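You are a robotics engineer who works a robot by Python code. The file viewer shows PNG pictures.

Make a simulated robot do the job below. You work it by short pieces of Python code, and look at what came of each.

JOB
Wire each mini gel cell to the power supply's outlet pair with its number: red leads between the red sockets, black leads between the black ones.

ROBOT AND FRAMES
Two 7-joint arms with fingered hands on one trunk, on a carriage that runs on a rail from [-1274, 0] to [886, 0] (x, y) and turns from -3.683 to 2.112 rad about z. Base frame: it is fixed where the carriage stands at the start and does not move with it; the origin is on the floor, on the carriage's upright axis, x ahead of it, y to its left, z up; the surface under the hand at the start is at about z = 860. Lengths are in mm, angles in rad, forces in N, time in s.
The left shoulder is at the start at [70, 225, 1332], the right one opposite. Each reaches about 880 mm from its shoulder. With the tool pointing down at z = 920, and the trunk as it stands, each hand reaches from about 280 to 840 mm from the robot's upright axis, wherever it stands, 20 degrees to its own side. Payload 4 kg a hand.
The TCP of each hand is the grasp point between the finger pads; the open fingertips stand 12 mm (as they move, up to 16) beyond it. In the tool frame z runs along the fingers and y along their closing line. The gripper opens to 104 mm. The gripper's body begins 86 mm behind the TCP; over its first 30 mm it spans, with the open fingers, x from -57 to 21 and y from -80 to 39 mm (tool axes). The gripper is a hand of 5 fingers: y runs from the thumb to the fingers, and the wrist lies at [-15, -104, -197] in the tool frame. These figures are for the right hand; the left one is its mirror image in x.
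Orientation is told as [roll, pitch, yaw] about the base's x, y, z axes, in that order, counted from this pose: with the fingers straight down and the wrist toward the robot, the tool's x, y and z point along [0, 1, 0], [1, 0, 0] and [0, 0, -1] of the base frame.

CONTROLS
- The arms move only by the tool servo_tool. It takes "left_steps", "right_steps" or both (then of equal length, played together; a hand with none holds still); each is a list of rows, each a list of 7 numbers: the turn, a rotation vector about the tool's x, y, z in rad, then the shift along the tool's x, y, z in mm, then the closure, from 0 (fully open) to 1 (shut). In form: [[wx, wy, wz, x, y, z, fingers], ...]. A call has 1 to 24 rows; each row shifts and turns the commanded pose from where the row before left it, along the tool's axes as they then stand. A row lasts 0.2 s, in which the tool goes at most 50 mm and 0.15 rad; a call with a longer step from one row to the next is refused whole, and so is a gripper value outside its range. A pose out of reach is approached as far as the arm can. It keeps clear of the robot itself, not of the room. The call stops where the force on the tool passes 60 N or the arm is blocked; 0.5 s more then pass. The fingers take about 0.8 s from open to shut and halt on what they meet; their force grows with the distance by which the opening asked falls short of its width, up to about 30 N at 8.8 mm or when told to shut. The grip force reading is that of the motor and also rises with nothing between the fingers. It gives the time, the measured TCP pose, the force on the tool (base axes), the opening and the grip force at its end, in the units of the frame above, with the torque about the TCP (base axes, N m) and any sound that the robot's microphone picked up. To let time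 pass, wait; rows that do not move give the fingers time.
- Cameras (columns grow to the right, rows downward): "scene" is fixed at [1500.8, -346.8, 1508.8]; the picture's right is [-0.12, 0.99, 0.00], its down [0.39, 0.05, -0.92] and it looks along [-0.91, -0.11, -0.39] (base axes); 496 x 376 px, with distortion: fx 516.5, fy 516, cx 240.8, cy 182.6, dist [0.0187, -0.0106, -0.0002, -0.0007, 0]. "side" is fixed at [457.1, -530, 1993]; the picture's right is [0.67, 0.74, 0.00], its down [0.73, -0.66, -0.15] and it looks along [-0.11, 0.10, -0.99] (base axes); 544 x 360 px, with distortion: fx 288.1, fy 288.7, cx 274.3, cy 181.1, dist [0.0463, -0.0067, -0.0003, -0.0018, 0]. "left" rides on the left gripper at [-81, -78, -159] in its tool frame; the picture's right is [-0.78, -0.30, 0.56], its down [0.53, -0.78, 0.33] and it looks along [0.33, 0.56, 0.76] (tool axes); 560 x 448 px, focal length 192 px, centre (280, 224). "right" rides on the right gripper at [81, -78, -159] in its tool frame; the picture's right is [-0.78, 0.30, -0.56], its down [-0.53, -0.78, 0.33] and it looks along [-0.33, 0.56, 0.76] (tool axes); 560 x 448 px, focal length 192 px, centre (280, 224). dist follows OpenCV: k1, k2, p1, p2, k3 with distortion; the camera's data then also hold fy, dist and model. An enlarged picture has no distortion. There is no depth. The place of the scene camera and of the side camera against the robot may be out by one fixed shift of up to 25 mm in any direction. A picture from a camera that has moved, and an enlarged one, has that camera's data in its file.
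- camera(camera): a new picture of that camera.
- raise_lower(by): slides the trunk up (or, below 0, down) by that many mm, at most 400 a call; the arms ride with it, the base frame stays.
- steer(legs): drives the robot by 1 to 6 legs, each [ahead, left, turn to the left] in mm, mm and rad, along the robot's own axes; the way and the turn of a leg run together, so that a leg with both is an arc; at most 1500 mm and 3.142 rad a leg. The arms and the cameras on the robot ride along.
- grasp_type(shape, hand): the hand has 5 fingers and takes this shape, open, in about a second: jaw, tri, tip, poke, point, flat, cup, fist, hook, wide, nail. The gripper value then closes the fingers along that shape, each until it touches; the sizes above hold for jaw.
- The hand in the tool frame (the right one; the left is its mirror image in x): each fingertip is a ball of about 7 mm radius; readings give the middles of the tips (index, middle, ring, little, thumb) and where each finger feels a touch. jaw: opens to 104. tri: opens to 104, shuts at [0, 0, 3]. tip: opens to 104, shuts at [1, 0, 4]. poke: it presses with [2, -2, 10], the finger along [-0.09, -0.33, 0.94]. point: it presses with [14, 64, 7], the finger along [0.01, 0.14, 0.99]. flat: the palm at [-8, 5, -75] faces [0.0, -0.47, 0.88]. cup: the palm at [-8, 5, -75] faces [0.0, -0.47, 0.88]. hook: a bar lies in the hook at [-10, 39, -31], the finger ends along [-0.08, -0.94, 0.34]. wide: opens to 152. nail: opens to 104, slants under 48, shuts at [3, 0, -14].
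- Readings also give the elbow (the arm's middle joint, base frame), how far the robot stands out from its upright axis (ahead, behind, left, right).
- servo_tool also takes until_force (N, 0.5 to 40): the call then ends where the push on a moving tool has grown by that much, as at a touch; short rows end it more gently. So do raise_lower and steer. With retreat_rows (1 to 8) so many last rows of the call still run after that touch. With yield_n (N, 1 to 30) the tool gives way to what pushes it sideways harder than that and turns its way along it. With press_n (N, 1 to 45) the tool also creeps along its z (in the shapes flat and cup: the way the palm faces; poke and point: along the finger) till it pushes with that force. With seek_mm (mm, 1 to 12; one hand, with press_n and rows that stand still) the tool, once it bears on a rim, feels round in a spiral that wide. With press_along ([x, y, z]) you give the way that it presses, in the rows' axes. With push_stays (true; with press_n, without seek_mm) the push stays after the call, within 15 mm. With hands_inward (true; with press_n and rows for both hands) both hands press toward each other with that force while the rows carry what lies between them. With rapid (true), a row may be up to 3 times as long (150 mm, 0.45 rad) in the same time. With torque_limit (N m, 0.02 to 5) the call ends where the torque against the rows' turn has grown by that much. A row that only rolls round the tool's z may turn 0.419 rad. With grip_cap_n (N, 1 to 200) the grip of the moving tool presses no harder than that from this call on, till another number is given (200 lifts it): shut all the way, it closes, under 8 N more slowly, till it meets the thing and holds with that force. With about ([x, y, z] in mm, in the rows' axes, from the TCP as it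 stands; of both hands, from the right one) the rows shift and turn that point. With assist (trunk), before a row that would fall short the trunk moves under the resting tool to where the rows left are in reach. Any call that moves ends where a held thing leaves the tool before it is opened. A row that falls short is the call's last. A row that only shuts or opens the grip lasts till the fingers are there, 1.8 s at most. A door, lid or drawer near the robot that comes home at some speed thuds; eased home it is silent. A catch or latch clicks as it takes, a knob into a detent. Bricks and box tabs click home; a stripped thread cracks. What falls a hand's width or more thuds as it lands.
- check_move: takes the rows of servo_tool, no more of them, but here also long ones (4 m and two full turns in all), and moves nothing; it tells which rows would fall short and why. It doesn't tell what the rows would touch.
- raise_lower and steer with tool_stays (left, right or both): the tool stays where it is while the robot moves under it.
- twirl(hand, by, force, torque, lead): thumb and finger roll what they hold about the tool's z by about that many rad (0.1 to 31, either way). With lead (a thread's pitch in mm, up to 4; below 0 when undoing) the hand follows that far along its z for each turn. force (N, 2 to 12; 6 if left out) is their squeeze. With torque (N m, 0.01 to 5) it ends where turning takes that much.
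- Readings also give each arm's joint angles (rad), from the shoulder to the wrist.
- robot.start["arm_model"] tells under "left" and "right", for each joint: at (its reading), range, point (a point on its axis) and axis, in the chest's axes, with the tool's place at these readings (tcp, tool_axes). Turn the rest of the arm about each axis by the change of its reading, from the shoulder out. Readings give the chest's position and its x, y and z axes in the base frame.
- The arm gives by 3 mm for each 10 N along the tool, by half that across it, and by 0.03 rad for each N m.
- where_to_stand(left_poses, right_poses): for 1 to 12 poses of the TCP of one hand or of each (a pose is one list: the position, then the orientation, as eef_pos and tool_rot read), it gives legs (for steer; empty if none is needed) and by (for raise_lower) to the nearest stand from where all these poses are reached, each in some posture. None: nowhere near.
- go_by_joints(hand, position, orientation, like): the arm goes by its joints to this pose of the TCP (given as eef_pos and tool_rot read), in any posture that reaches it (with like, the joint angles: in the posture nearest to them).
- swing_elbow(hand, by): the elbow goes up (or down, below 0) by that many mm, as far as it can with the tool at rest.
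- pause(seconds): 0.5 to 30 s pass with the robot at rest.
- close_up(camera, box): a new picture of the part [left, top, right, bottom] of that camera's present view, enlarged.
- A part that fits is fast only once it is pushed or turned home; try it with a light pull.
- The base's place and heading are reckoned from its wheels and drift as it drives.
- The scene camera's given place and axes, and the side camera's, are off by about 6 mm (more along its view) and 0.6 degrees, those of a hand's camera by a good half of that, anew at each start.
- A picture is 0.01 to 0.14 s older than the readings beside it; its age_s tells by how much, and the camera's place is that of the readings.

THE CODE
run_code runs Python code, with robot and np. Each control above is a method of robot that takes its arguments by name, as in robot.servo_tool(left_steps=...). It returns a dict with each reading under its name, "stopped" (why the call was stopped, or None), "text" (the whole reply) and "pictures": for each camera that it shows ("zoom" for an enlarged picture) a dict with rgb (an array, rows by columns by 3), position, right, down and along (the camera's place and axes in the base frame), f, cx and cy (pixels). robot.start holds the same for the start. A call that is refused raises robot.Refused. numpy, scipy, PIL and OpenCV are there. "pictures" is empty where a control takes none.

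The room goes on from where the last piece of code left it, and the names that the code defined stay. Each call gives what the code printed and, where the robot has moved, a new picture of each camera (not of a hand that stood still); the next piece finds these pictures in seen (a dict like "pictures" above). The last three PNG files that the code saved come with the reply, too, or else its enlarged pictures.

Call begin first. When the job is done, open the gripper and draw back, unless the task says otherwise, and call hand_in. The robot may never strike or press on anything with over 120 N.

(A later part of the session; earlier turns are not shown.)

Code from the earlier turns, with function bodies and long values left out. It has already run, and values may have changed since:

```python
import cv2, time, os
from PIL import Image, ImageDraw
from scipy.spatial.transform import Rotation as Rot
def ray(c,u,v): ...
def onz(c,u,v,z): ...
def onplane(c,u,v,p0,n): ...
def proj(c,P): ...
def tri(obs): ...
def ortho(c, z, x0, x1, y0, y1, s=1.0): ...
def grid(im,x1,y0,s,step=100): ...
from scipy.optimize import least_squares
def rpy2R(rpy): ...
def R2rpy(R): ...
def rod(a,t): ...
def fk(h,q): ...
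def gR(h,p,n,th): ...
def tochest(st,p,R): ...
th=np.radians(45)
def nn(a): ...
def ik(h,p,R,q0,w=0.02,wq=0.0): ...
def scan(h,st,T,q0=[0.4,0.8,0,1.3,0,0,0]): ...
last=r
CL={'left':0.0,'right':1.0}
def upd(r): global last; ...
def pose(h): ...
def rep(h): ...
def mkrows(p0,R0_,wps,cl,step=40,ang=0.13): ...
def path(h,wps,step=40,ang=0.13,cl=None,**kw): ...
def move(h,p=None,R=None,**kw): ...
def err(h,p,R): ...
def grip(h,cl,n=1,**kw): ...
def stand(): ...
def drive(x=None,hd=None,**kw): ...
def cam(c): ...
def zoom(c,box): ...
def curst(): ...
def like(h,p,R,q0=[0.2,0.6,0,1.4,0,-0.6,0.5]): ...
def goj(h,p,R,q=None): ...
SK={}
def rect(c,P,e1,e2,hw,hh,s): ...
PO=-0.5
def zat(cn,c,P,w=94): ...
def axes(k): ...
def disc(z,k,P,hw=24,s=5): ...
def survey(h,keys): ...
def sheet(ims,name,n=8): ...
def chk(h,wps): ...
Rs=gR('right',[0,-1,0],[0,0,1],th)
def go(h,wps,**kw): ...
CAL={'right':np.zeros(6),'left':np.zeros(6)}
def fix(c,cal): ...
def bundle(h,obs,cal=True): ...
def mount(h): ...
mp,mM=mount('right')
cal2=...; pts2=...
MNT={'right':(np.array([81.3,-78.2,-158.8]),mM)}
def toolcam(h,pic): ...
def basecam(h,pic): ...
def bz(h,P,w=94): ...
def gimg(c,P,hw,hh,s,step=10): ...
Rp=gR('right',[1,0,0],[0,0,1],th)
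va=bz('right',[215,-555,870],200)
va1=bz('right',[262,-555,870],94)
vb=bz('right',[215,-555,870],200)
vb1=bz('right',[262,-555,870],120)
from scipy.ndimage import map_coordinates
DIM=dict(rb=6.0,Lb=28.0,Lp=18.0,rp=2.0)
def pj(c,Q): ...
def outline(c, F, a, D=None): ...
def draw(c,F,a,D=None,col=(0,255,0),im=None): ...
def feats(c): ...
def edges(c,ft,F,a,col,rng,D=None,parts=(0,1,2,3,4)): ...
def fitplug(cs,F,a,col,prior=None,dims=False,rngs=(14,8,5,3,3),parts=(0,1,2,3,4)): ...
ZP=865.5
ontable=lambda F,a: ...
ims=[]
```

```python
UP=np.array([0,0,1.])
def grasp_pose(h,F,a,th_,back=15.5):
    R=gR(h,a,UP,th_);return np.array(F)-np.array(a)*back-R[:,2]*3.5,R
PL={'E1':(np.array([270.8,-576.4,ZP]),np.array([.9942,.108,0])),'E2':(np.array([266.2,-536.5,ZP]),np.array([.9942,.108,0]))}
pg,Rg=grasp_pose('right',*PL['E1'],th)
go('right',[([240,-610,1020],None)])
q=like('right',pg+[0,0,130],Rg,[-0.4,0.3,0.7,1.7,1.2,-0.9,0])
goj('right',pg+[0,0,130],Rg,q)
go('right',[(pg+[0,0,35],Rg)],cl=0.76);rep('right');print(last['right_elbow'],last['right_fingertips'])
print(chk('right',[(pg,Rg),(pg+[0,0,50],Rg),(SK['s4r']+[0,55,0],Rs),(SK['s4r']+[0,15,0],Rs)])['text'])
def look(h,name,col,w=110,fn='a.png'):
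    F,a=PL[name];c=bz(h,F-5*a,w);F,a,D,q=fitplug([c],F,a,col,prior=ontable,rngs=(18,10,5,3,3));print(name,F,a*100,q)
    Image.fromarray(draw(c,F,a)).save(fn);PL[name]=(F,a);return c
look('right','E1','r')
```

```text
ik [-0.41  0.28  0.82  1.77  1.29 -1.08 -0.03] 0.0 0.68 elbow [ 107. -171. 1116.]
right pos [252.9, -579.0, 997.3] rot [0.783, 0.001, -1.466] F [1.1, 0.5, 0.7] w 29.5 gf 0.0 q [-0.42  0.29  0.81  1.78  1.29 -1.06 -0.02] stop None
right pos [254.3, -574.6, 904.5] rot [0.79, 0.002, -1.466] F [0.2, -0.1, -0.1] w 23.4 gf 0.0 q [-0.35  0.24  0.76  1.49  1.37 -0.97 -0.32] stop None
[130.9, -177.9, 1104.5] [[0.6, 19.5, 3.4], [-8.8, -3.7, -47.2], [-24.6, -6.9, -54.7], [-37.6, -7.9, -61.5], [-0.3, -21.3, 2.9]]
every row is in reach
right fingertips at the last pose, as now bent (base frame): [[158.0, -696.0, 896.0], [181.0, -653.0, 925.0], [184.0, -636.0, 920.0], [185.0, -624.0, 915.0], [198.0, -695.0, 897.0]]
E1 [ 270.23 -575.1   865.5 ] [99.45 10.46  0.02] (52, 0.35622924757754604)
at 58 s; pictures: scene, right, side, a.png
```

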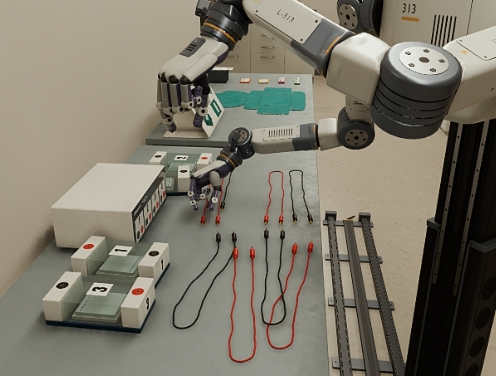

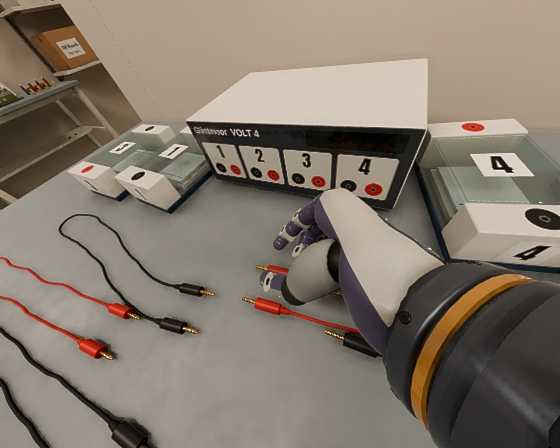

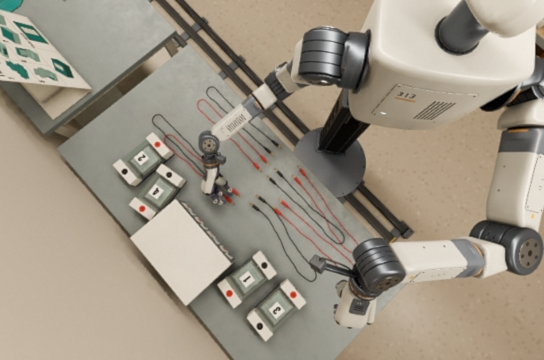

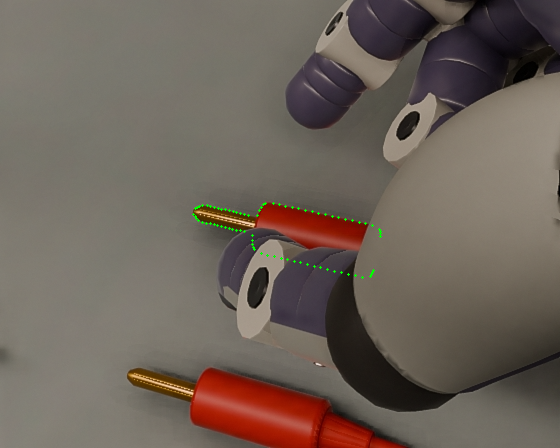

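```python
EST={}
def raw(h): return np.array(last[h+'_eef_pos'],float),rpy2R(last[h+'_tool_rot'])
def pose(h):
    p,R=raw(h)
    if h in EST and np.linalg.norm(EST[h][0]-p)<6 and np.linalg.norm(Rot.from_matrix(EST[h][1].T@R).as_rotvec())<.04: return EST[h][0].copy(),EST[h][1].copy()
    return p,R
def blend(h,pp,Rp_,g=0.45):
    p,R=raw(h);rv=Rot.from_matrix(Rp_.T@R).as_rotvec()
    if np.linalg.norm(p-pp)>6 or np.linalg.norm(rv)>.04: EST[h]=(p,R)
    else: EST[h]=(pp+g*(p-pp),Rp_@Rot.from_rotvec(rv*g).as_matrix())
def run(h,rows,**kw):
    p,R=pose(h)
    r=upd(robot.servo_tool(**{h+'_steps':[[float(x) for x in a] for a in rows]},**kw));CL[h]=rows[-1][6]
    for a in rows: p=p+R@np.array(a[3:6]);R=R@Rot.from_rotvec(a[:3]).as_matrix()
    if r['stopped'] or 'press_n' in kw or 'yield_n' in kw: EST[h]=raw(h)
    else: blend(h,p,R)
    return r
def path(h,wps,step=40,ang=0.13,cl=None,**kw):
    if cl is not None: CL[h]=cl
    p,R=pose(h);rows=mkrows(p,R,wps,CL[h],step,ang)
    for i in range(0,len(rows),24):
        r=run(h,rows[i:i+24],**kw)
        if r['stopped']: print('STOPPED',r['stopped']);break
    return r
def grip(h,cl,n=1,**kw): return run(h,[[0,0,0,0,0,0,cl]]*n,**kw)
def shift(h,d,**kw):
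    p,R=pose(h);return path(h,[(p+np.array(d,float),R)],**kw)
EST['right']=((raw('right')[0]+pg+[0,0,35])/2,Rg)
pg,Rg=grasp_pose('right',*PL['E1'],th);print(pg)
move('right',pg+[0,0,20],Rg);rep('right')
move('right',pg+[0,0,8],Rg,step=6);rep('right')
zb=zoom('right',[225,215,319,290])
r=move('right',pg+[0,0,-5],Rg,step=1.5,until_force=2.5);rep('right');print(r['text'])
zc=zoom('right',[225,215,319,290])
Image.fromarray(np.hstack([zb['rgb'],zc['rgb']])).save('a.png')
```

```text
[ 252.35 -576.98  867.97]
right pos [250.8, -576.5, 887.5] rot [0.79, 0.002, -1.466] F [-0.3, -0.5, 0.5] w 23.4 gf 0.0 q [-0.33  0.24  0.75  1.42  1.39 -0.96 -0.38] stop None
right pos [253.8, -577.1, 877.1] rot [0.79, 0.002, -1.466] F [0.5, -1.2, 0.3] w 23.4 gf 0.0 q [-0.31  0.24  0.75  1.38  1.4  -0.95 -0.41] stop None
STOPPED stopped in row 6 (right hand): the force on the tool changed by as much as was asked; the commanded pose now lies on the row's line, as far along as the tool got
right pos [253.6, -578.2, 871.6] rot [0.788, 0.002, -1.466] F [-0.5, 0.2, 1.1] w 23.4 gf 0.0 q [-0.3   0.24  0.74  1.36  1.4  -0.95 -0.43] stop stopped in row 6 (right hand): the force on the tool changed by as much as was asked; the commanded pose now lies on the row's line, as far along as the tool got
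time_s: 61.4
left_eef_pos: [680.0, -518.7, 1264.8]
left_tool_rot: [0.0, 0.001, -0.898]
left_wrist_force: [0.2, -0.3, 0.0]
left_ft_torque: [-0.02, 0.01, 0.01]
left_gripper_width: 29.6
left_finger_force: 0.0
left_shape: tip
left_fingertips: [[0.8, 22.7, 3.9], [8.8, -4.0, -47.1], [24.7, -7.4, -55.0], [35.7, -7.6, -62.2], [0.5, -23.4, 3.1]]
left_joint angles: [1.374, 0.009, -1.192, 1.484, 0.682, -1.745, 1.222]
left_elbow: [811.3, -186.2, 1358.2]
right_eef_pos: [253.6, -578.2, 871.6]
right_tool_rot: [0.788, 0.002, -1.466]
right_wrist_force: [-0.5, 0.2, 1.1]
right_ft_torque: [0.02, -0.02, -0.03]
right_gripper_width: 23.4
right_finger_force: 0.0
right_shape: tip
right_fingertips: [[0.6, 19.5, 3.4], [-8.8, -3.7, -47.2], [-24.6, -6.9, -54.7], [-37.6, -7.9, -61.5], [-0.3, -21.3, 2.9]]
right_touch: [-, -, -, -, [-6.6, -22.6, 12.2]]
right_joint angles: [-0.298, 0.239, 0.745, 1.361, 1.401, -0.951, -0.428]
right_elbow: [141.9, -191.8, 1100.9]
right joints allow a turn about the tool's z of: [3.316, -1.222]
trunk travel left (down, up): [-912.0, 28.0]
robot x, y, heading: [397.8, 0.8, -0.898]
stands out: [629.0, 1276.0, 634.0, 1557.0]
chest position: [395.9, 0.2, 1417.2]
chest axes: [[0.6229, -0.7823, 0.0], [0.7823, 0.6229, 0.0], [0.0, 0.0, 1.0]]
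stopped in row 6 (right hand): the force on the tool changed by as much as was asked; the commanded pose now lies on the row's line, as far along as the tool got
at 61 s; pictures: scene, right, side, a.png
```

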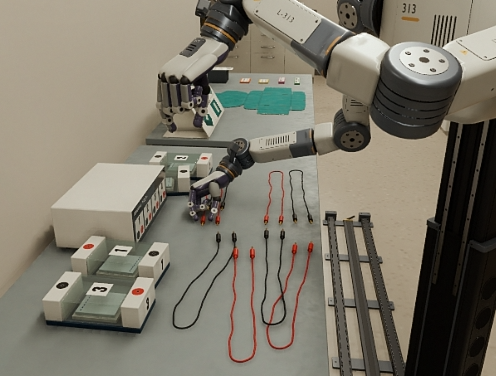

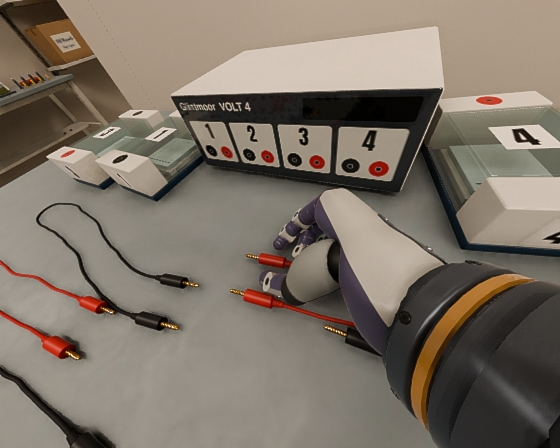

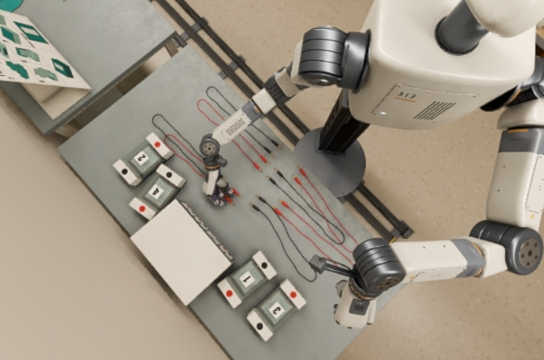

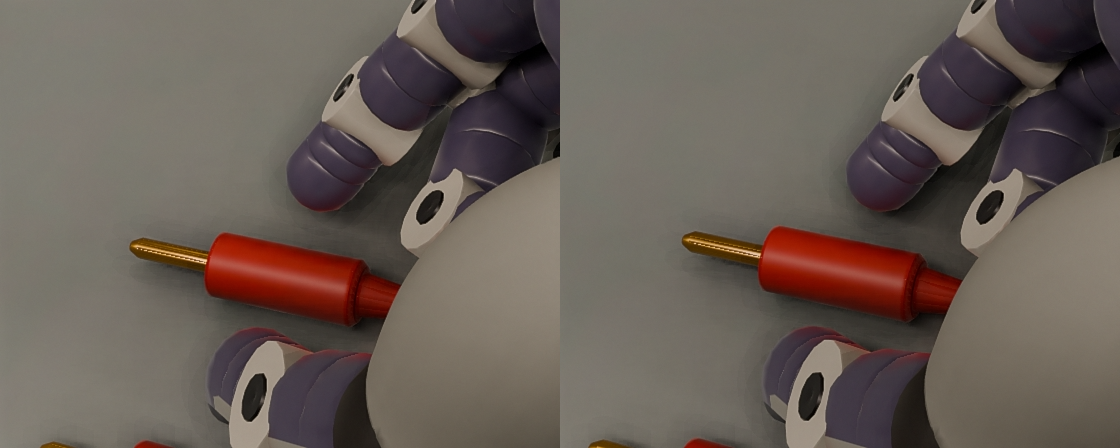

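```python
def tplug(h,pic,F,a,col,prior=None,**kw):
    c=toolcam(h,pic);return fitplug([c],F,a,col,prior=prior,**kw),c
p,R=pose('right');F,a=PL['E1']
(Ft,at,_,q),c=tplug('right',zc,R.T@(F-p),R.T@a,'r');print('in tool',Ft,at*100,q,'centre',Ft-15.5*at)
def grasp_pose(h,F,a,th_,back=15.5,roll=6):
    n=rod(a,np.radians(roll)*(1 if h=='right' else -1))@UP
    R=gR(h,a,n,th_);return np.array(F)-np.array(a)*back-R[:,2]*3.5,R
pg,Rg=grasp_pose('right',*PL['E1'],th)
move('right',pg+[0,0,7],Rg,step=5,cl=0.80);rep('right')
r=move('right',pg+[0,0,-3],Rg,step=1,until_force=3);rep('right');print(r.get('right_touch'),r['right_fingertips'])
zc=zoom('right',[225,215,319,290])
p,R=pose('right');(Ft,at,_,q),c=tplug('right',zc,R.T@(F-p),R.T@a,'r');print('in tool',Ft,at*100,q,'centre',Ft-15.5*at)
Image.fromarray(draw(c,Ft,at)).save('a.png')
```

```text
in tool [ 7.39  0.62 18.36] [72.16 -1.57 69.21] (82, 0.3323890150521779) centre [-3.79  0.86  7.63]
right pos [251.7, -577.8, 876.1] rot [0.779, 0.103, -1.466] F [0.2, -0.4, 1.9] w 20.0 gf 0.1 q [-0.31  0.28  0.71  1.39  1.32 -0.98 -0.26] stop None
STOPPED stopped in row 7 (right hand): the force on the tool changed by as much as was asked; the commanded pose now lies on the row's line, as far along as the tool got
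right pos [252.4, -578.3, 873.4] rot [0.781, 0.1, -1.465] F [0.8, 0.5, 1.8] w 18.4 gf 0.1 q [-0.3   0.28  0.71  1.37  1.33 -0.98 -0.27] stop stopped in row 7 (right hand): the force on the tool changed by as much as was asked; the commanded pose now lies on the row's line, as far along as the tool got
[[-4.9, 18.0, 11.4], None, None, None, None] [[-0.2, 17.8, 4.5], [-8.5, -4.7, -47.1], [-24.7, -7.1, -54.9], [-36.0, -8.1, -62.8], [-0.3, -17.7, 3.0]]
in tool [ 7.25  1.62 20.62] [73.21 -2.07 68.09] (82, 0.35465328768585735) centre [-4.1   1.94 10.07]
at 64 s; pictures: scene, right, side, a.png
```

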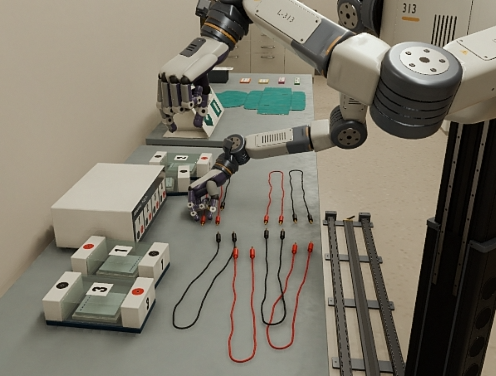

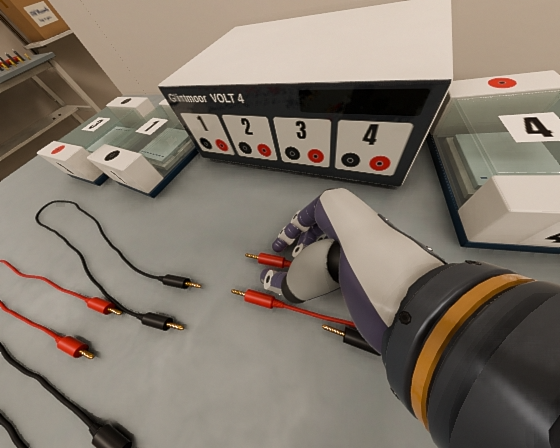

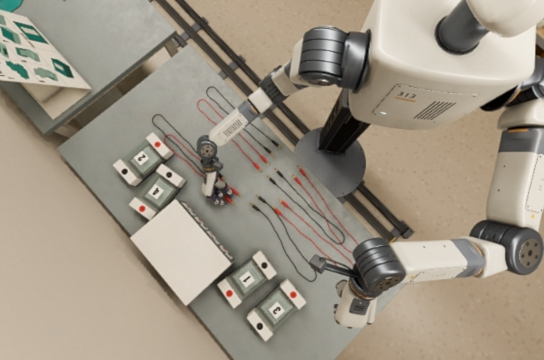

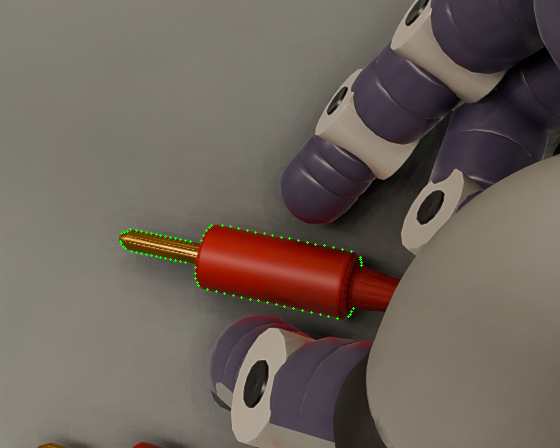

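```python
p,R=pose('right');dn=(R.T@-UP).tolist()
r=run('right',[[0,0,0,0,0,0,0.80]]*2+[[0,0,0,0,0,0,1.0]]*3,press_n=4,press_along=dn);rep('right');print(r.get('right_touch'),r['right_fingertips'])
zc=zoom('right',[225,215,319,290])
r=shift('right',[0,0,25],step=6);rep('right');print(r.get('right_touch'),r['right_fingertips'])
zd=zoom('right',[225,215,319,290])
(Ft,at,_,q),c=tplug('right',zd,Ft,at,'r');print('in tool',Ft,at*100,q,'centre',Ft-15.5*at)
Image.fromarray(np.hstack([zc['rgb'],draw(c,Ft,at)])).save('a.png')
```

```text
right pos [252.4, -578.6, 875.2] rot [0.783, 0.097, -1.466] F [0.2, -0.25, 4.71] w 4.2 gf 30.1 q [-0.3   0.28  0.71  1.38  1.33 -0.98 -0.27] stop None
[[-1.7, 4.2, 7.1], None, None, None, [-2.7, -3.3, 6.6]] [[1.3, 5.2, 1.6], [-8.2, -2.6, -58.9], [-24.9, -5.5, -65.5], [-37.3, -5.4, -69.9], [1.7, -4.0, 0.6]]
STOPPED stopped in row 4 (right hand): the held thing left the tool; the commanded pose is now the measured one
right pos [251.3, -576.9, 884.2] rot [0.78, 0.099, -1.464] F [-0.7, 0.1, -0.2] w 0.1 gf 14.7 q [-0.32  0.28  0.72  1.42  1.32 -0.99 -0.24] stop stopped in row 4 (right hand): the held thing left the tool; the commanded pose is now the measured one
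None [[3.8, 3.6, 5.2], [-8.6, -4.0, -48.9], [-24.6, -7.5, -57.2], [-35.9, -8.3, -63.3], [-0.1, -4.8, 2.9]]
in tool [-1.9   2.17 31.85] [ 73.44 -11.67  66.86] (48, 0.29117532293549675) centre [-13.28   3.97  21.49]
at 68 s; pictures: scene, right, side, a.png
```

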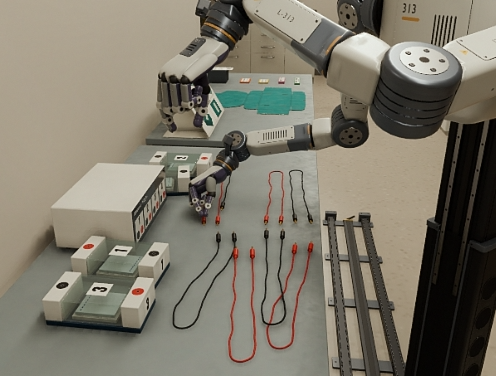

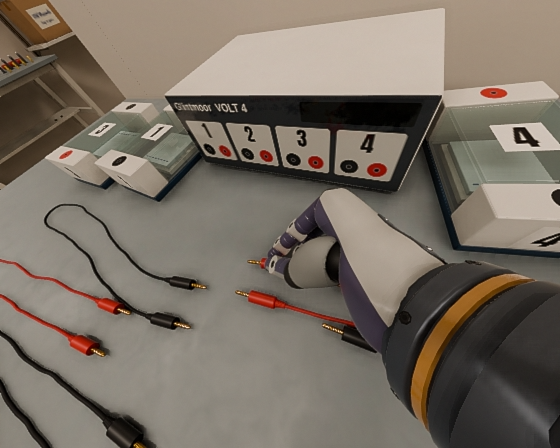

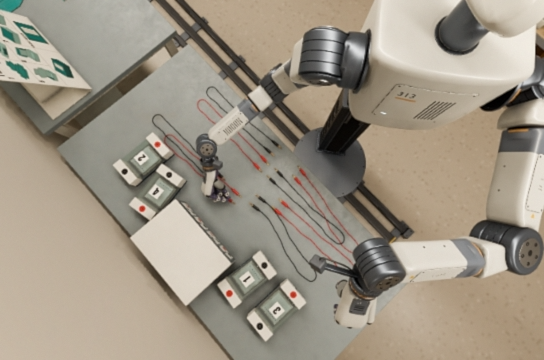

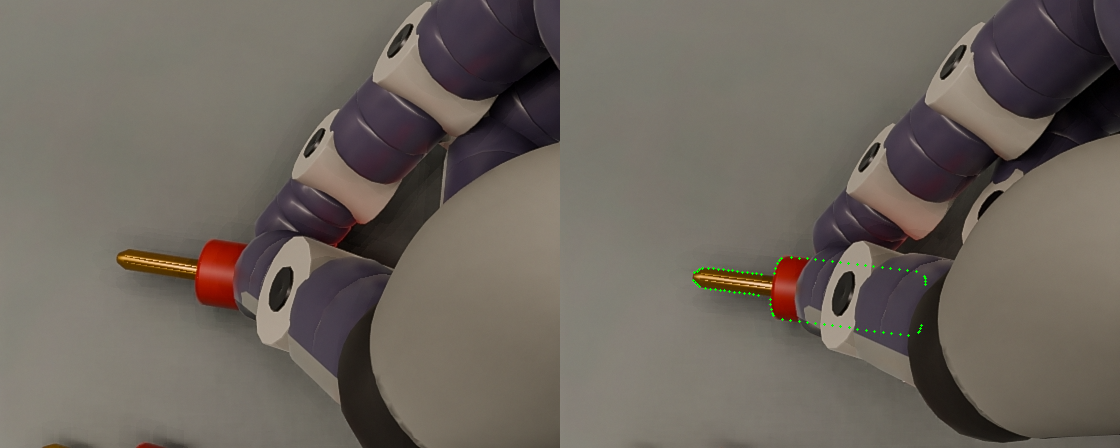

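```python
grip('right',0.76);shift('right',[0,0,60])
look('right','E1','r')
T={}
for t_ in (90,80):
    t=np.radians(t_)
    T[f'pickE{t_}']=([255,-578,870],gR('right',[1,0,0],UP,t));T[f'pickH{t_}']=([215,-290,870],gR('right',[1,0,0],UP,t))
    T[f's4r{t_}']=([178,-685,902],gR('right',[0,-1,0],UP,t));T[f's2k{t_}']=([348,-685,902],gR('right',[0,-1,0],UP,t))
for st in [(398,-0.9,1440),(550,-1.2,1440),(550,-1.5,1400),(700,-1.5,1400)]:
    scan('right',st,T,[0,0.3,0.2,1.4,0,-1,1.2])
```

```text
numpy/_core/fromnumeric.py:3860: RuntimeWarning: Mean of empty slice.
  return _methods._mean(a, axis=axis, dtype=dtype,
numpy/_core/_methods.py:144: RuntimeWarning: invalid value encountered in scalar divide
  ret = ret.dtype.type(ret / rcount)
E1 [ 269.76 -570.97  865.5 ] [98.42 17.68 -0.  ] (0, nan)
(398, -0.9, 1440)
  pickE90    [-0.4   0.43  0.2   1.7   0.05 -0.84  0.74] 0.0 0.75 [  88. -203. 1149.]
  pickH90    [-0.91  0.84 -0.56  2.05 -0.78 -1.1   2.08] 0.001 0.24 [ -36. -209. 1283.]
  s4r90      [ 0.54  0.06  1.02  1.09 -1.07 -1.33  1.45] 0.0 0.46 [ 349. -361. 1155.]
  s2k90      [ 0.63 -0.03  0.71  0.88 -1.06 -1.52  1.8 ] 0.0 0.37 [ 396. -364. 1175.]
  pickE80    [-0.42  0.35  0.34  1.67  0.31 -0.72  0.52] 0.0 0.73 [  99. -183. 1143.]
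  pickH80    [-1.13  0.04  0.2   2.   -0.29 -0.28  1.  ] 0.0 0.02 [  66.   29. 1278.]
  s4r80      [ 0.32  0.09  0.76  1.24 -0.8  -1.36  1.63] 0.0 0.5 [ 305. -318. 1125.]
  s2k80      [ 0.47 -0.    0.47  1.05 -0.87 -1.52  1.95] 0.0 0.4 [ 364. -332. 1144.]
(550, -1.2, 1440)
  pickE90    [-0.19  0.88 -0.28  1.5   0.31 -0.61  0.86] 0.0 0.96 [ 117. -219. 1218.]
  pickH90    [-0.9  -0.03  0.57  1.93  0.72 -0.53 -0.41] 0.0 0.26 [ 272.   90. 1214.]
  s4r90      [ 0.63  0.22  0.7   0.74 -0.91 -1.25  1.48] 0.0 0.62 [ 360. -370. 1183.]
  s2k90      [ 0.65  0.07  0.32  0.73 -0.79 -1.47  1.77] 0.0 0.47 [ 418. -362. 1181.]
  pickE80    [-0.23  0.53  0.22  1.43  0.7  -0.68  0.09] 0.0 0.92 [ 186. -166. 1151.]
  pickH80    [-0.83 -0.05  0.69  1.85  1.09 -0.69 -0.68] 0.0 0.32 [ 281.   80. 1200.]
  s4r80      [ 0.46  0.22  0.55  0.95 -0.71 -1.21  1.58] 0.0 0.62 [ 346. -327. 1152.]
  s2k80      [ 0.5   0.09  0.19  0.95 -0.68 -1.44  1.88] 0.0 0.49 [ 399. -325. 1152.]
(550, -1.5, 1400)
  pickE90    [ 0.25  0.69 -0.55  1.46  0.39 -0.8   0.58] 0.0 1.05 [ 127. -184. 1145.]
  pickH90    [-0.75  0.18  0.34  2.07  0.48 -0.75 -0.19] 0.0 0.4 [ 248.  122. 1143.]
  s4r90      [ 0.98  0.24 -0.74  0.31  0.11 -1.31  1.83] 0.002 0.28 [ 283. -375. 1226.]
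  s2k90      [ 1.05 -0.06 -0.86  0.16  0.14 -1.38  2.03] 0.025 0.13 [ 387. -382. 1242.]
  pickE80    [ 0.22  0.71 -0.49  1.41  0.66 -0.68  0.43] 0.0 1.11 [ 121. -176. 1147.]
  pickH80    [-0.71  0.15  0.45  2.    0.81 -0.84 -0.4 ] 0.0 0.44 [ 256.  114. 1134.]
  s4r80      [ 0.71  0.19 -0.13  0.72 -0.44 -1.32  1.77] 0.0 0.59 [ 284. -322. 1159.]
  s2k80      [ 0.84  0.06 -0.7   0.61 -0.1  -1.49  2.14] 0.0 0.46 [ 341. -350. 1185.]
(700, -1.5, 1400)
  pickE90    [ 0.24  0.86 -0.45  1.22  0.86 -0.6   0.13] 0.0 1.18 [ 234. -174. 1182.]
  pickH90    [-0.52  0.17  0.8   1.78  0.92 -1.02 -0.79] 0.0 0.57 [ 399.   63. 1104.]
  s4r90      [ 1.    0.36 -0.07  0.13 -0.45 -1.01  1.59] 0.094 0.1 [ 380. -373. 1246.]
  s2k90      [ 0.98  0.23 -0.81  0.34  0.17 -1.34  1.87] 0.002 0.31 [ 439. -375. 1225.]
  pickE80    [ 0.2   0.74 -0.17  1.1   1.12 -0.71 -0.26] 0.0 1.07 [ 259. -172. 1156.]
  pickH80    [-0.49  0.23  0.84  1.67  1.09 -1.12 -0.8 ] 0.0 0.63 [ 379.   50. 1105.]
  s4r80      [ 0.91  0.34  0.26  0.27 -0.7  -0.95  1.61] 0.003 0.24 [ 383. -358. 1220.]
  s2k80      [ 0.71  0.18 -0.17  0.73 -0.43 -1.35  1.81] 0.0 0.58 [ 441. -322. 1158.]
at 70 s; pictures: scene, right, side, a.png
```

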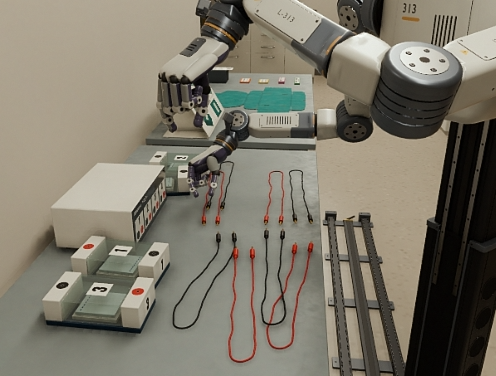

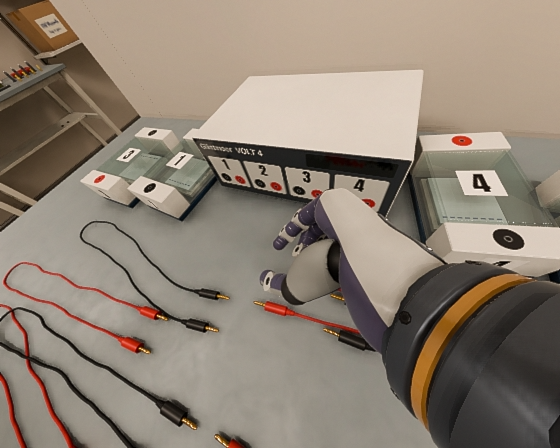

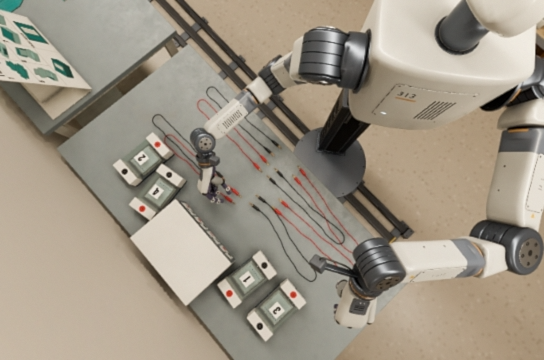

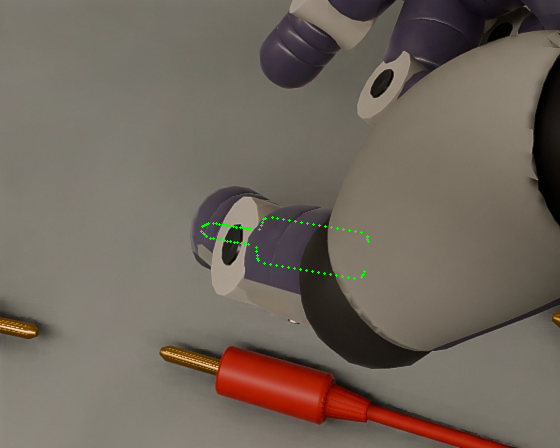

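```python
PL['E1']=(np.array([270.,-575,ZP]),np.array([.9942,.108,0]))
t90=np.pi/2
pg,Rg=grasp_pose('right',*PL['E1'],t90,back=18,roll=0)
go('right',[(pg+[0,0,60],Rg),(pg+[0,0,17],Rg)],cl=0.72);rep('right')
look('right','E1','r');print(last['right_fingertips'])
```

```text
right pos [251.8, -579.3, 884.9] rot [0.001, -0.003, -1.463] F [0.2, 0.6, 0.3] w 25.6 gf 0.1 q [-0.36  0.23  0.45  1.81  0.2  -0.93  0.25] stop None
E1 [ 269.57 -572.42  865.5 ] [97.98 20.   -0.03] (82, 0.33268445790079815)
[[0.4, 20.7, 4.4], [-7.8, -4.3, -47.1], [-25.2, -6.9, -54.6], [-36.3, -7.8, -61.3], [-0.4, -22.0, 2.4]]
at 73 s; pictures: scene, right, side, a.png
```

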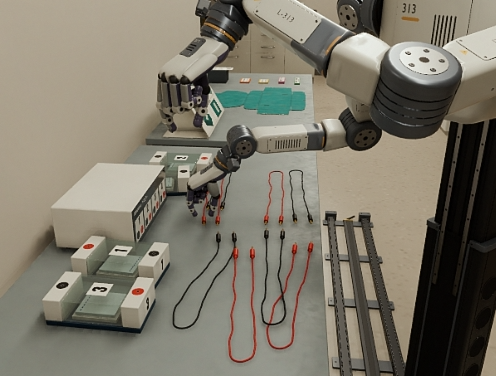

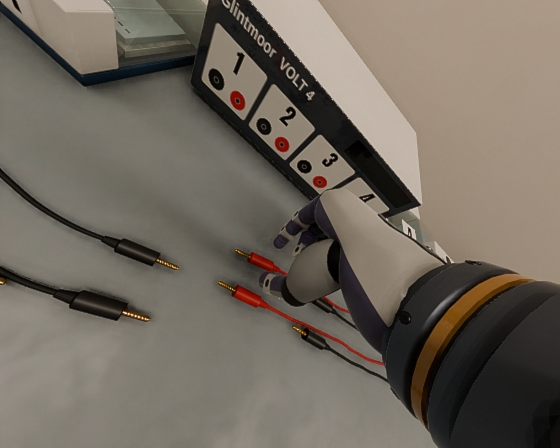

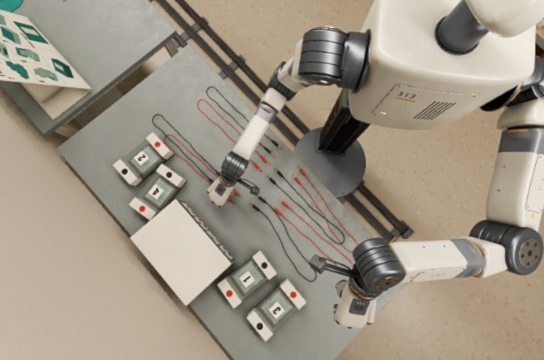

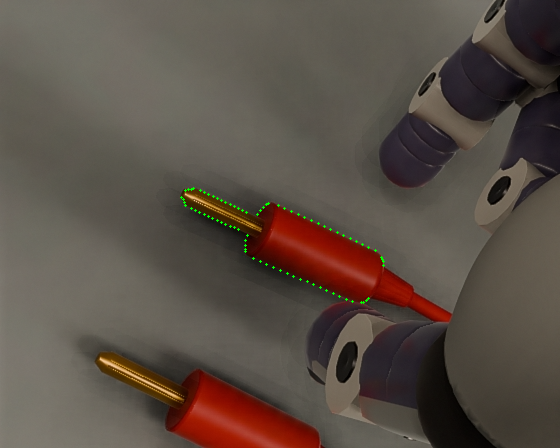

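```python
def tips(h):
    t=last.get(h+'_touch');print('  tips',last[h+'_fingertips'][0],last[h+'_fingertips'][1],last[h+'_fingertips'][4],'touch',t)
pg,Rg=grasp_pose('right',*PL['E1'],t90,back=18,roll=0)
move('right',pg+[0,0,8],Rg,step=6,cl=0.78)
r=move('right',pg+[0,0,-4],Rg,step=1.2,until_force=3);rep('right');tips('right')
za=zoom('right',[225,215,319,290])
r=run('right',[[0,0,0,0,0,0,0.78]]*1+[[0,0,0,0,0,0,1.0]]*3,press_n=3,grip_cap_n=6);rep('right');tips('right')
zc=zoom('right',[225,215,319,290])
Image.fromarray(np.hstack([za['rgb'],zc['rgb']])).save('a.png')
```

```text
STOPPED stopped in row 7 (right hand): the force on the tool changed by as much as was asked; the commanded pose now lies on the row's line, as far along as the tool got
right pos [251.9, -576.1, 872.4] rot [0.0, 0.002, -1.366] F [-0.3, -0.6, -0.3] w 23.5 gf 0.0 q [-0.39  0.28  0.42  1.77  0.29 -0.87  0.17] stop stopped in row 7 (right hand): the force on the tool changed by as much as was asked; the commanded pose now lies on the row's line, as far along as the tool got
  tips [0.1, 17.9, 3.7] [-7.8, -4.3, -47.1] [-0.4, -18.9, 2.9] touch [[2.7, 20.3, 11.9], None, None, None, None]
right pos [252.2, -575.9, 872.6] rot [0.0, 0.0, -1.366] F [0.11, -0.44, 2.8] w 7.2 gf 6.5 q [-0.39  0.28  0.42  1.77  0.29 -0.86  0.17] stop None
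  tips [1.7, 9.5, 4.0] [-7.9, -3.2, -56.1] [0.6, -12.8, 2.5] touch [[2.3, 4.9, 7.2], None, None, None, [0.4, -6.6, 3.6]]
at 78 s; pictures: scene, right, side, a.png
```

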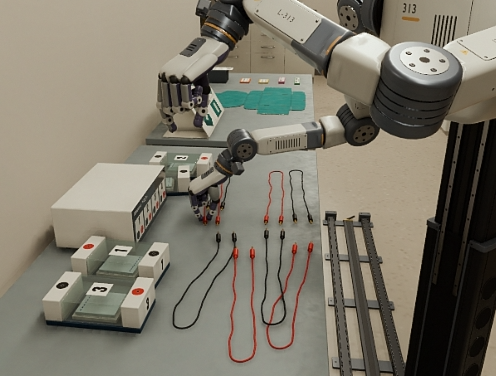

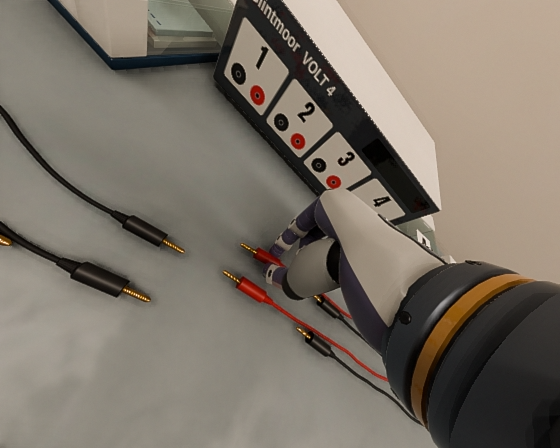

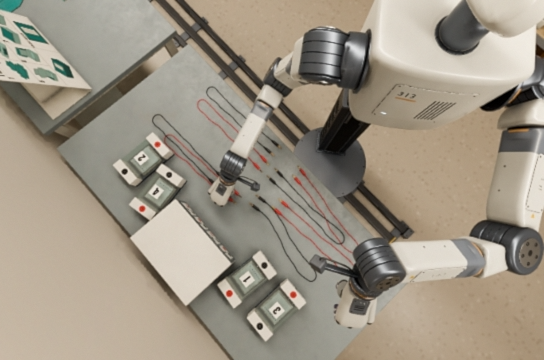

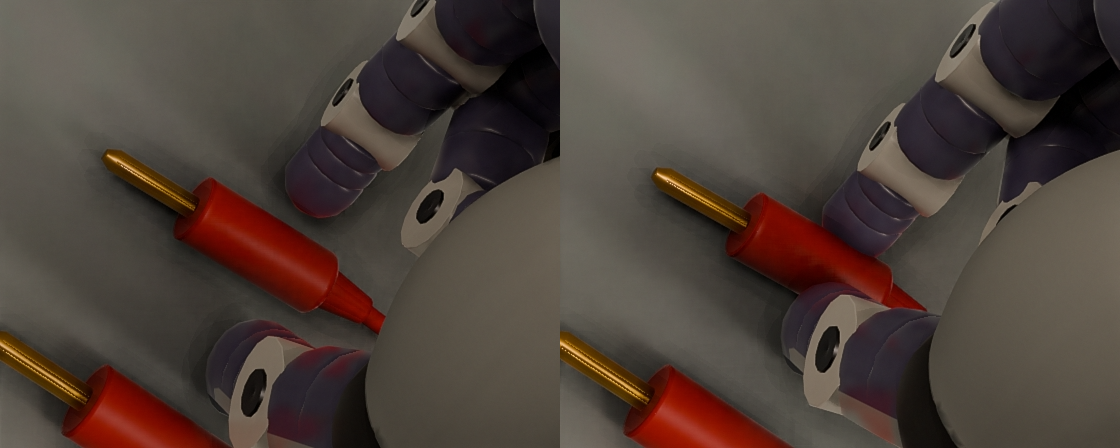

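```python
shift('right',[0,0,10],step=5);rep('right');tips('right')
Ft,at=np.array([18,-1,6.]),np.array([1.,0,0]);ims=[]
ypri=lambda F,a:[((F-a*18)[1]+0.8)*2]
for cap in (6,12,18):
    grip('right',1.0,3,grip_cap_n=cap);rep('right');tips('right')
    zd=zoom('right',[225,215,319,290])
    (Ft,at,_,q),c=tplug('right',zd,Ft,at,'r',rngs=(25,14,8,5,3,3),parts=(0,1,2,4));print('in tool',Ft,at*100,q,'centre',Ft-18*at)
    ims.append(draw(c,Ft,at))
    if last['right_gripper_width']<4.5: break
sheet(ims,'a.png',3)
```

```text
right pos [251.5, -575.2, 881.2] rot [-0.001, 0.002, -1.366] F [-0.5, -0.7, -0.5] w 6.4 gf 6.0 q [-0.4   0.28  0.42  1.8   0.29 -0.89  0.18] stop None
  tips [1.7, 9.5, 4.0] [-8.0, -2.3, -57.7] [0.6, -12.8, 2.5] touch [[0.0, 3.1, 5.4], None, None, None, [0.0, -7.3, 4.5]]
right pos [251.5, -575.3, 881.2] rot [-0.001, 0.002, -1.366] F [-0.14, 0.26, -0.19] w 6.4 gf 6.6 q [-0.4   0.28  0.42  1.8   0.29 -0.89  0.18] stop None
  tips [1.7, 9.5, 4.0] [-8.0, -2.3, -57.7] [0.6, -12.8, 2.5] touch [[1.4, 3.9, 4.9], None, None, None, [0.2, -6.3, 3.4]]
in tool [18.01  0.16 10.61] [99.42  2.64 10.45] (67, 0.36175424393353617) centre [ 0.11 -0.32  8.73]
right pos [251.5, -575.4, 881.2] rot [0.0, 0.002, -1.366] F [0.26, -0.21, 0.14] w 6.4 gf 12.5 q [-0.4   0.28  0.42  1.8   0.29 -0.89  0.18] stop None
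  tips [3.3, 7.9, 3.7] [-8.0, -2.3, -57.7] [1.5, -11.5, 1.2] touch [[1.6, 4.4, 4.9], None, None, None, [1.1, -7.8, 4.5]]
in tool [18.72 -0.49 11.1 ] [99.57 -4.61  8.04] (67, 0.4026342187845502) centre [0.79 0.34 9.65]
right pos [251.6, -575.3, 881.1] rot [0.0, 0.002, -1.366] F [0.23, 0.05, -0.02] w 5.2 gf 17.9 q [-0.4   0.28  0.42  1.8   0.29 -0.89  0.18] stop None
  tips [0.5, 6.9, 3.4] [-8.0, -2.3, -57.7] [0.7, -12.0, 3.0] touch [[1.4, 2.8, 5.4], None, None, None, [1.0, -7.7, 4.5]]
in tool [18.4   0.3  11.17] [99.44  3.14 10.1 ] (65, 0.3561614101365858) centre [ 0.51 -0.27  9.36]
at 81 s; pictures: scene, right, side, a.png
```

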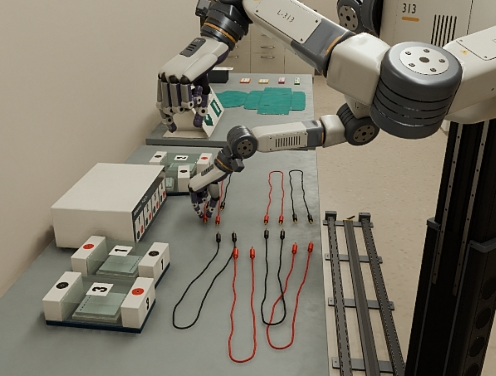

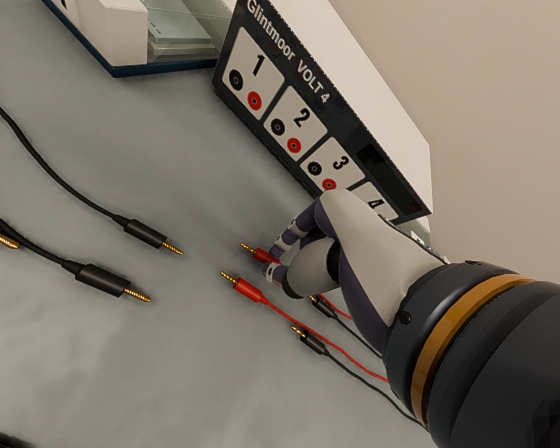

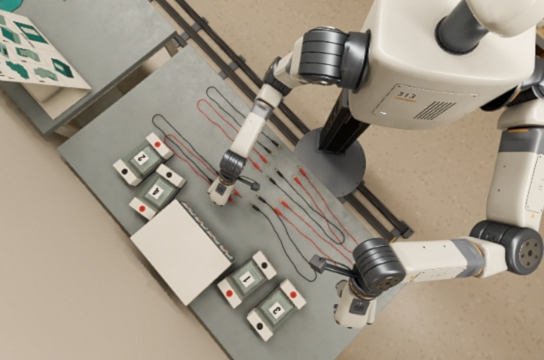

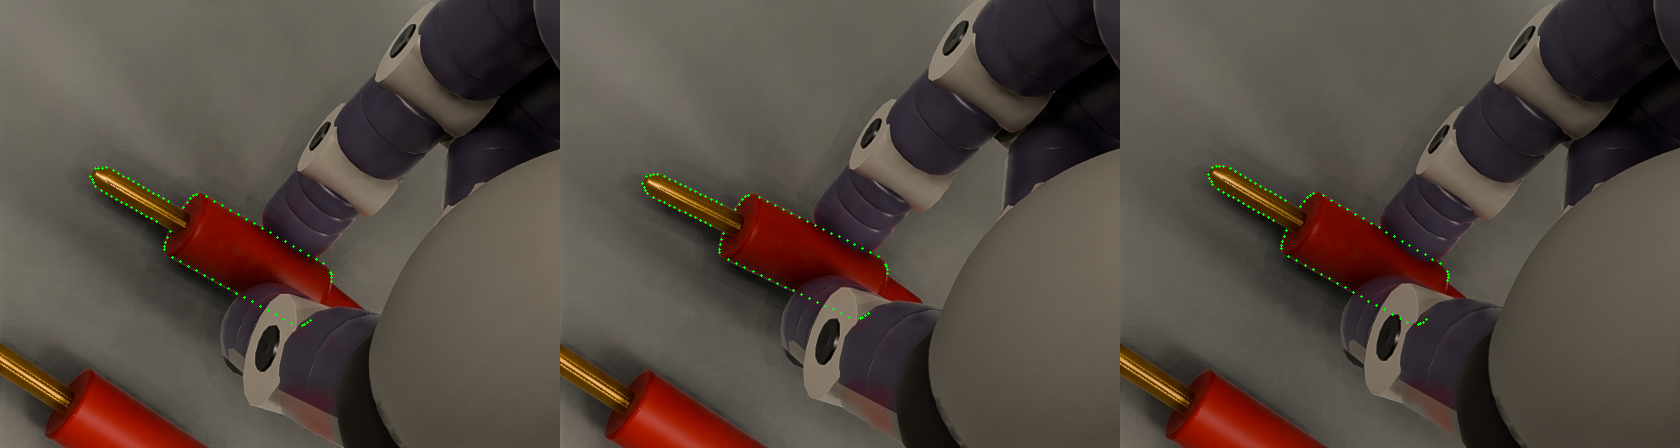

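```python
DIM.update(rb=5.92,rp=1.92)
HP={}
def held(h,col,fn=None,w=2.0,y0=-1.5,back=18):
    Ft,at=HP[h];zd=zoom(h,[215,205,309,280] if h=='right' else [251,205,345,280])
    pri=lambda F,a:[((F-a*back)[1]-y0)*w]
    (Ft,at,_,q),c=tplug(h,zd,Ft,at,col,prior=pri,rngs=(25,14,8,5,3,3),parts=(0,1,2,4));HP[h]=(Ft,at)
    print('held F',Ft,'a',at*100,'tip',Ft+18*at,q);im=draw(c,Ft,at)
    if fn: Image.fromarray(im).save(fn)
    return im
HP['right']=(Ft,at);held('right','r')
Rs90=gR('right',[0,-1,0],UP,t90)
p,R=pose('right')
go('right',[(p+[0,0,45],None),(SK['s4r']+[10,62,15],Rs90),(SK['s4r']+[0,56,7],Rs90)],step=15,ang=0.1);rep('right');tips('right')
held('right','r','a.png');print(last['right_elbow'])
```

```text
held F [19.24 -1.03  8.22] a [99.79  1.47  6.33] tip [37.2  -0.76  9.36] (65, 0.3873458646218282)
STOPPED stopped in row 2 (right hand): the held thing left the tool; the commanded pose is now the measured one
Traceback (most recent call last):
  File "code26", line 14, in <module>
    go('right',[(p+[0,0,45],None),(SK['s4r']+[10,62,15],Rs90),(SK['s4r']+[0,56,7],Rs90)],step=15,ang=0.1);rep('right');tips('right')
    ~~^^^^^^^^^^^^^^^^^^^^^^^^^^^^^^^^^^^^^^^^^^^^^^^^^^^^^^^^^^^^^^^^^^^^^^^^^^^^^^^^^^^^^^^^^^^^^^^^^^^
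  File "code12", line 7, in go
    if r['stopped']: raise RuntimeError('stopped')
                     ^^^^^^^^^^^^^^^^^^^^^^^^^^^^^
RuntimeError: stopped
at 82 s; pictures: scene, right, side, 206_zoom.png
```

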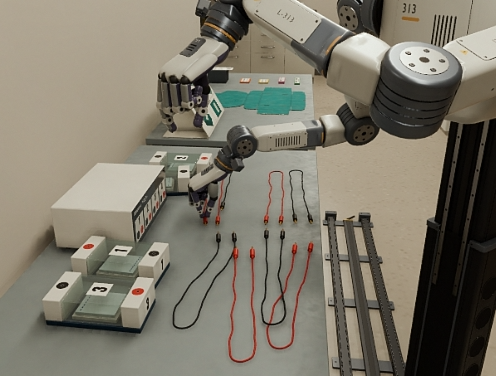

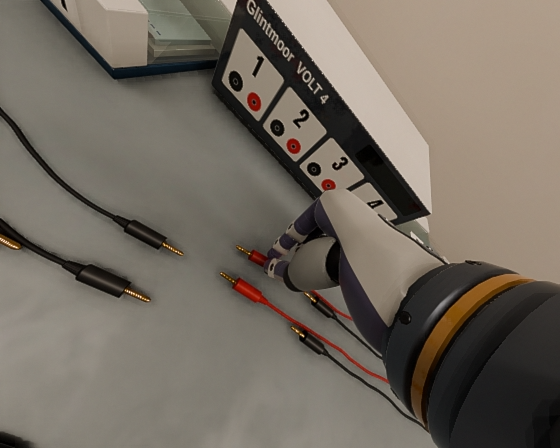

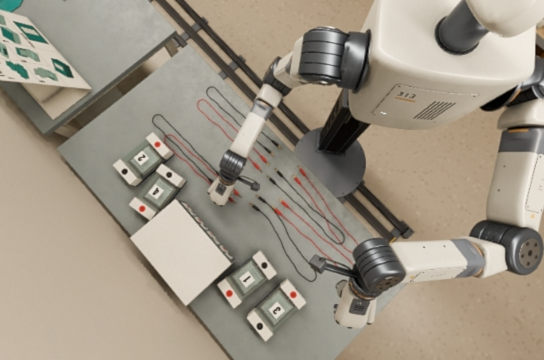

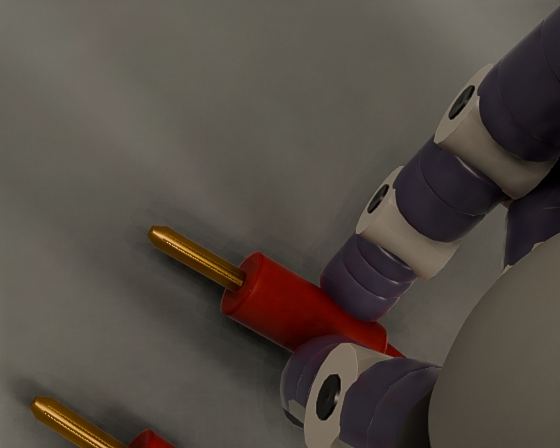

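```python
grip('right',0.72);shift('right',[0,0,8])
look('right','E1','r',fn='a.png')
shift('right',[0,0,40])
upd(robot.grasp_type(shape='nail',hand='right'));CL['right']=0.0
grip('right',0.77);rep('right');tips('right')
def grasp_pose(h,F,a,th_,back=18,roll=0,pin=(0,0,3.5)):
    n=rod(a,np.radians(roll)*(1 if h=='right' else -1))@UP
    R=gR(h,a,n,th_);return np.array(F)-np.array(a)*back-R@(np.array(pin)*[1 if h=='right' else -1,1,1]),R
pg,Rg=grasp_pose('right',*PL['E1'],t90,back=18,pin=(2.5,-0.5,-12))
go('right',[(pg+[0,0,14],Rg)]);rep('right');tips('right')
look('right','E1','r',fn='b.png')
```

```text
E1 [ 271.17 -570.02  865.5 ] [97.41 22.63 -0.11] (82, 0.25738544227093496)
right pos [249.7, -574.7, 930.1] rot [0.0, 0.002, -1.366] F [-0.04, -0.01, 0.14] w 23.3 gf 0.1 q [-0.42  0.31  0.46  1.94  0.33 -1.03  0.21] stop None
  tips [3.4, 18.6, -14.1] [-8.8, -3.6, -47.3] [1.5, -18.7, -15.2] touch None
right pos [252.1, -575.0, 867.5] rot [-0.002, 0.0, -1.346] F [0.4, -0.7, -0.5] w 24.1 gf 0.0 q [-0.39  0.29  0.41  1.75  0.31 -0.85  0.15] stop None
  tips [3.6, 20.1, -14.3] [-9.3, -3.7, -46.9] [2.8, -19.7, -15.4] touch None
E1 [ 270.05 -569.01  865.5 ] [97.39 22.71 -0.13] (75, 0.2536802138047893)
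at 88 s; pictures: scene, right, side, a.png, b.png
```

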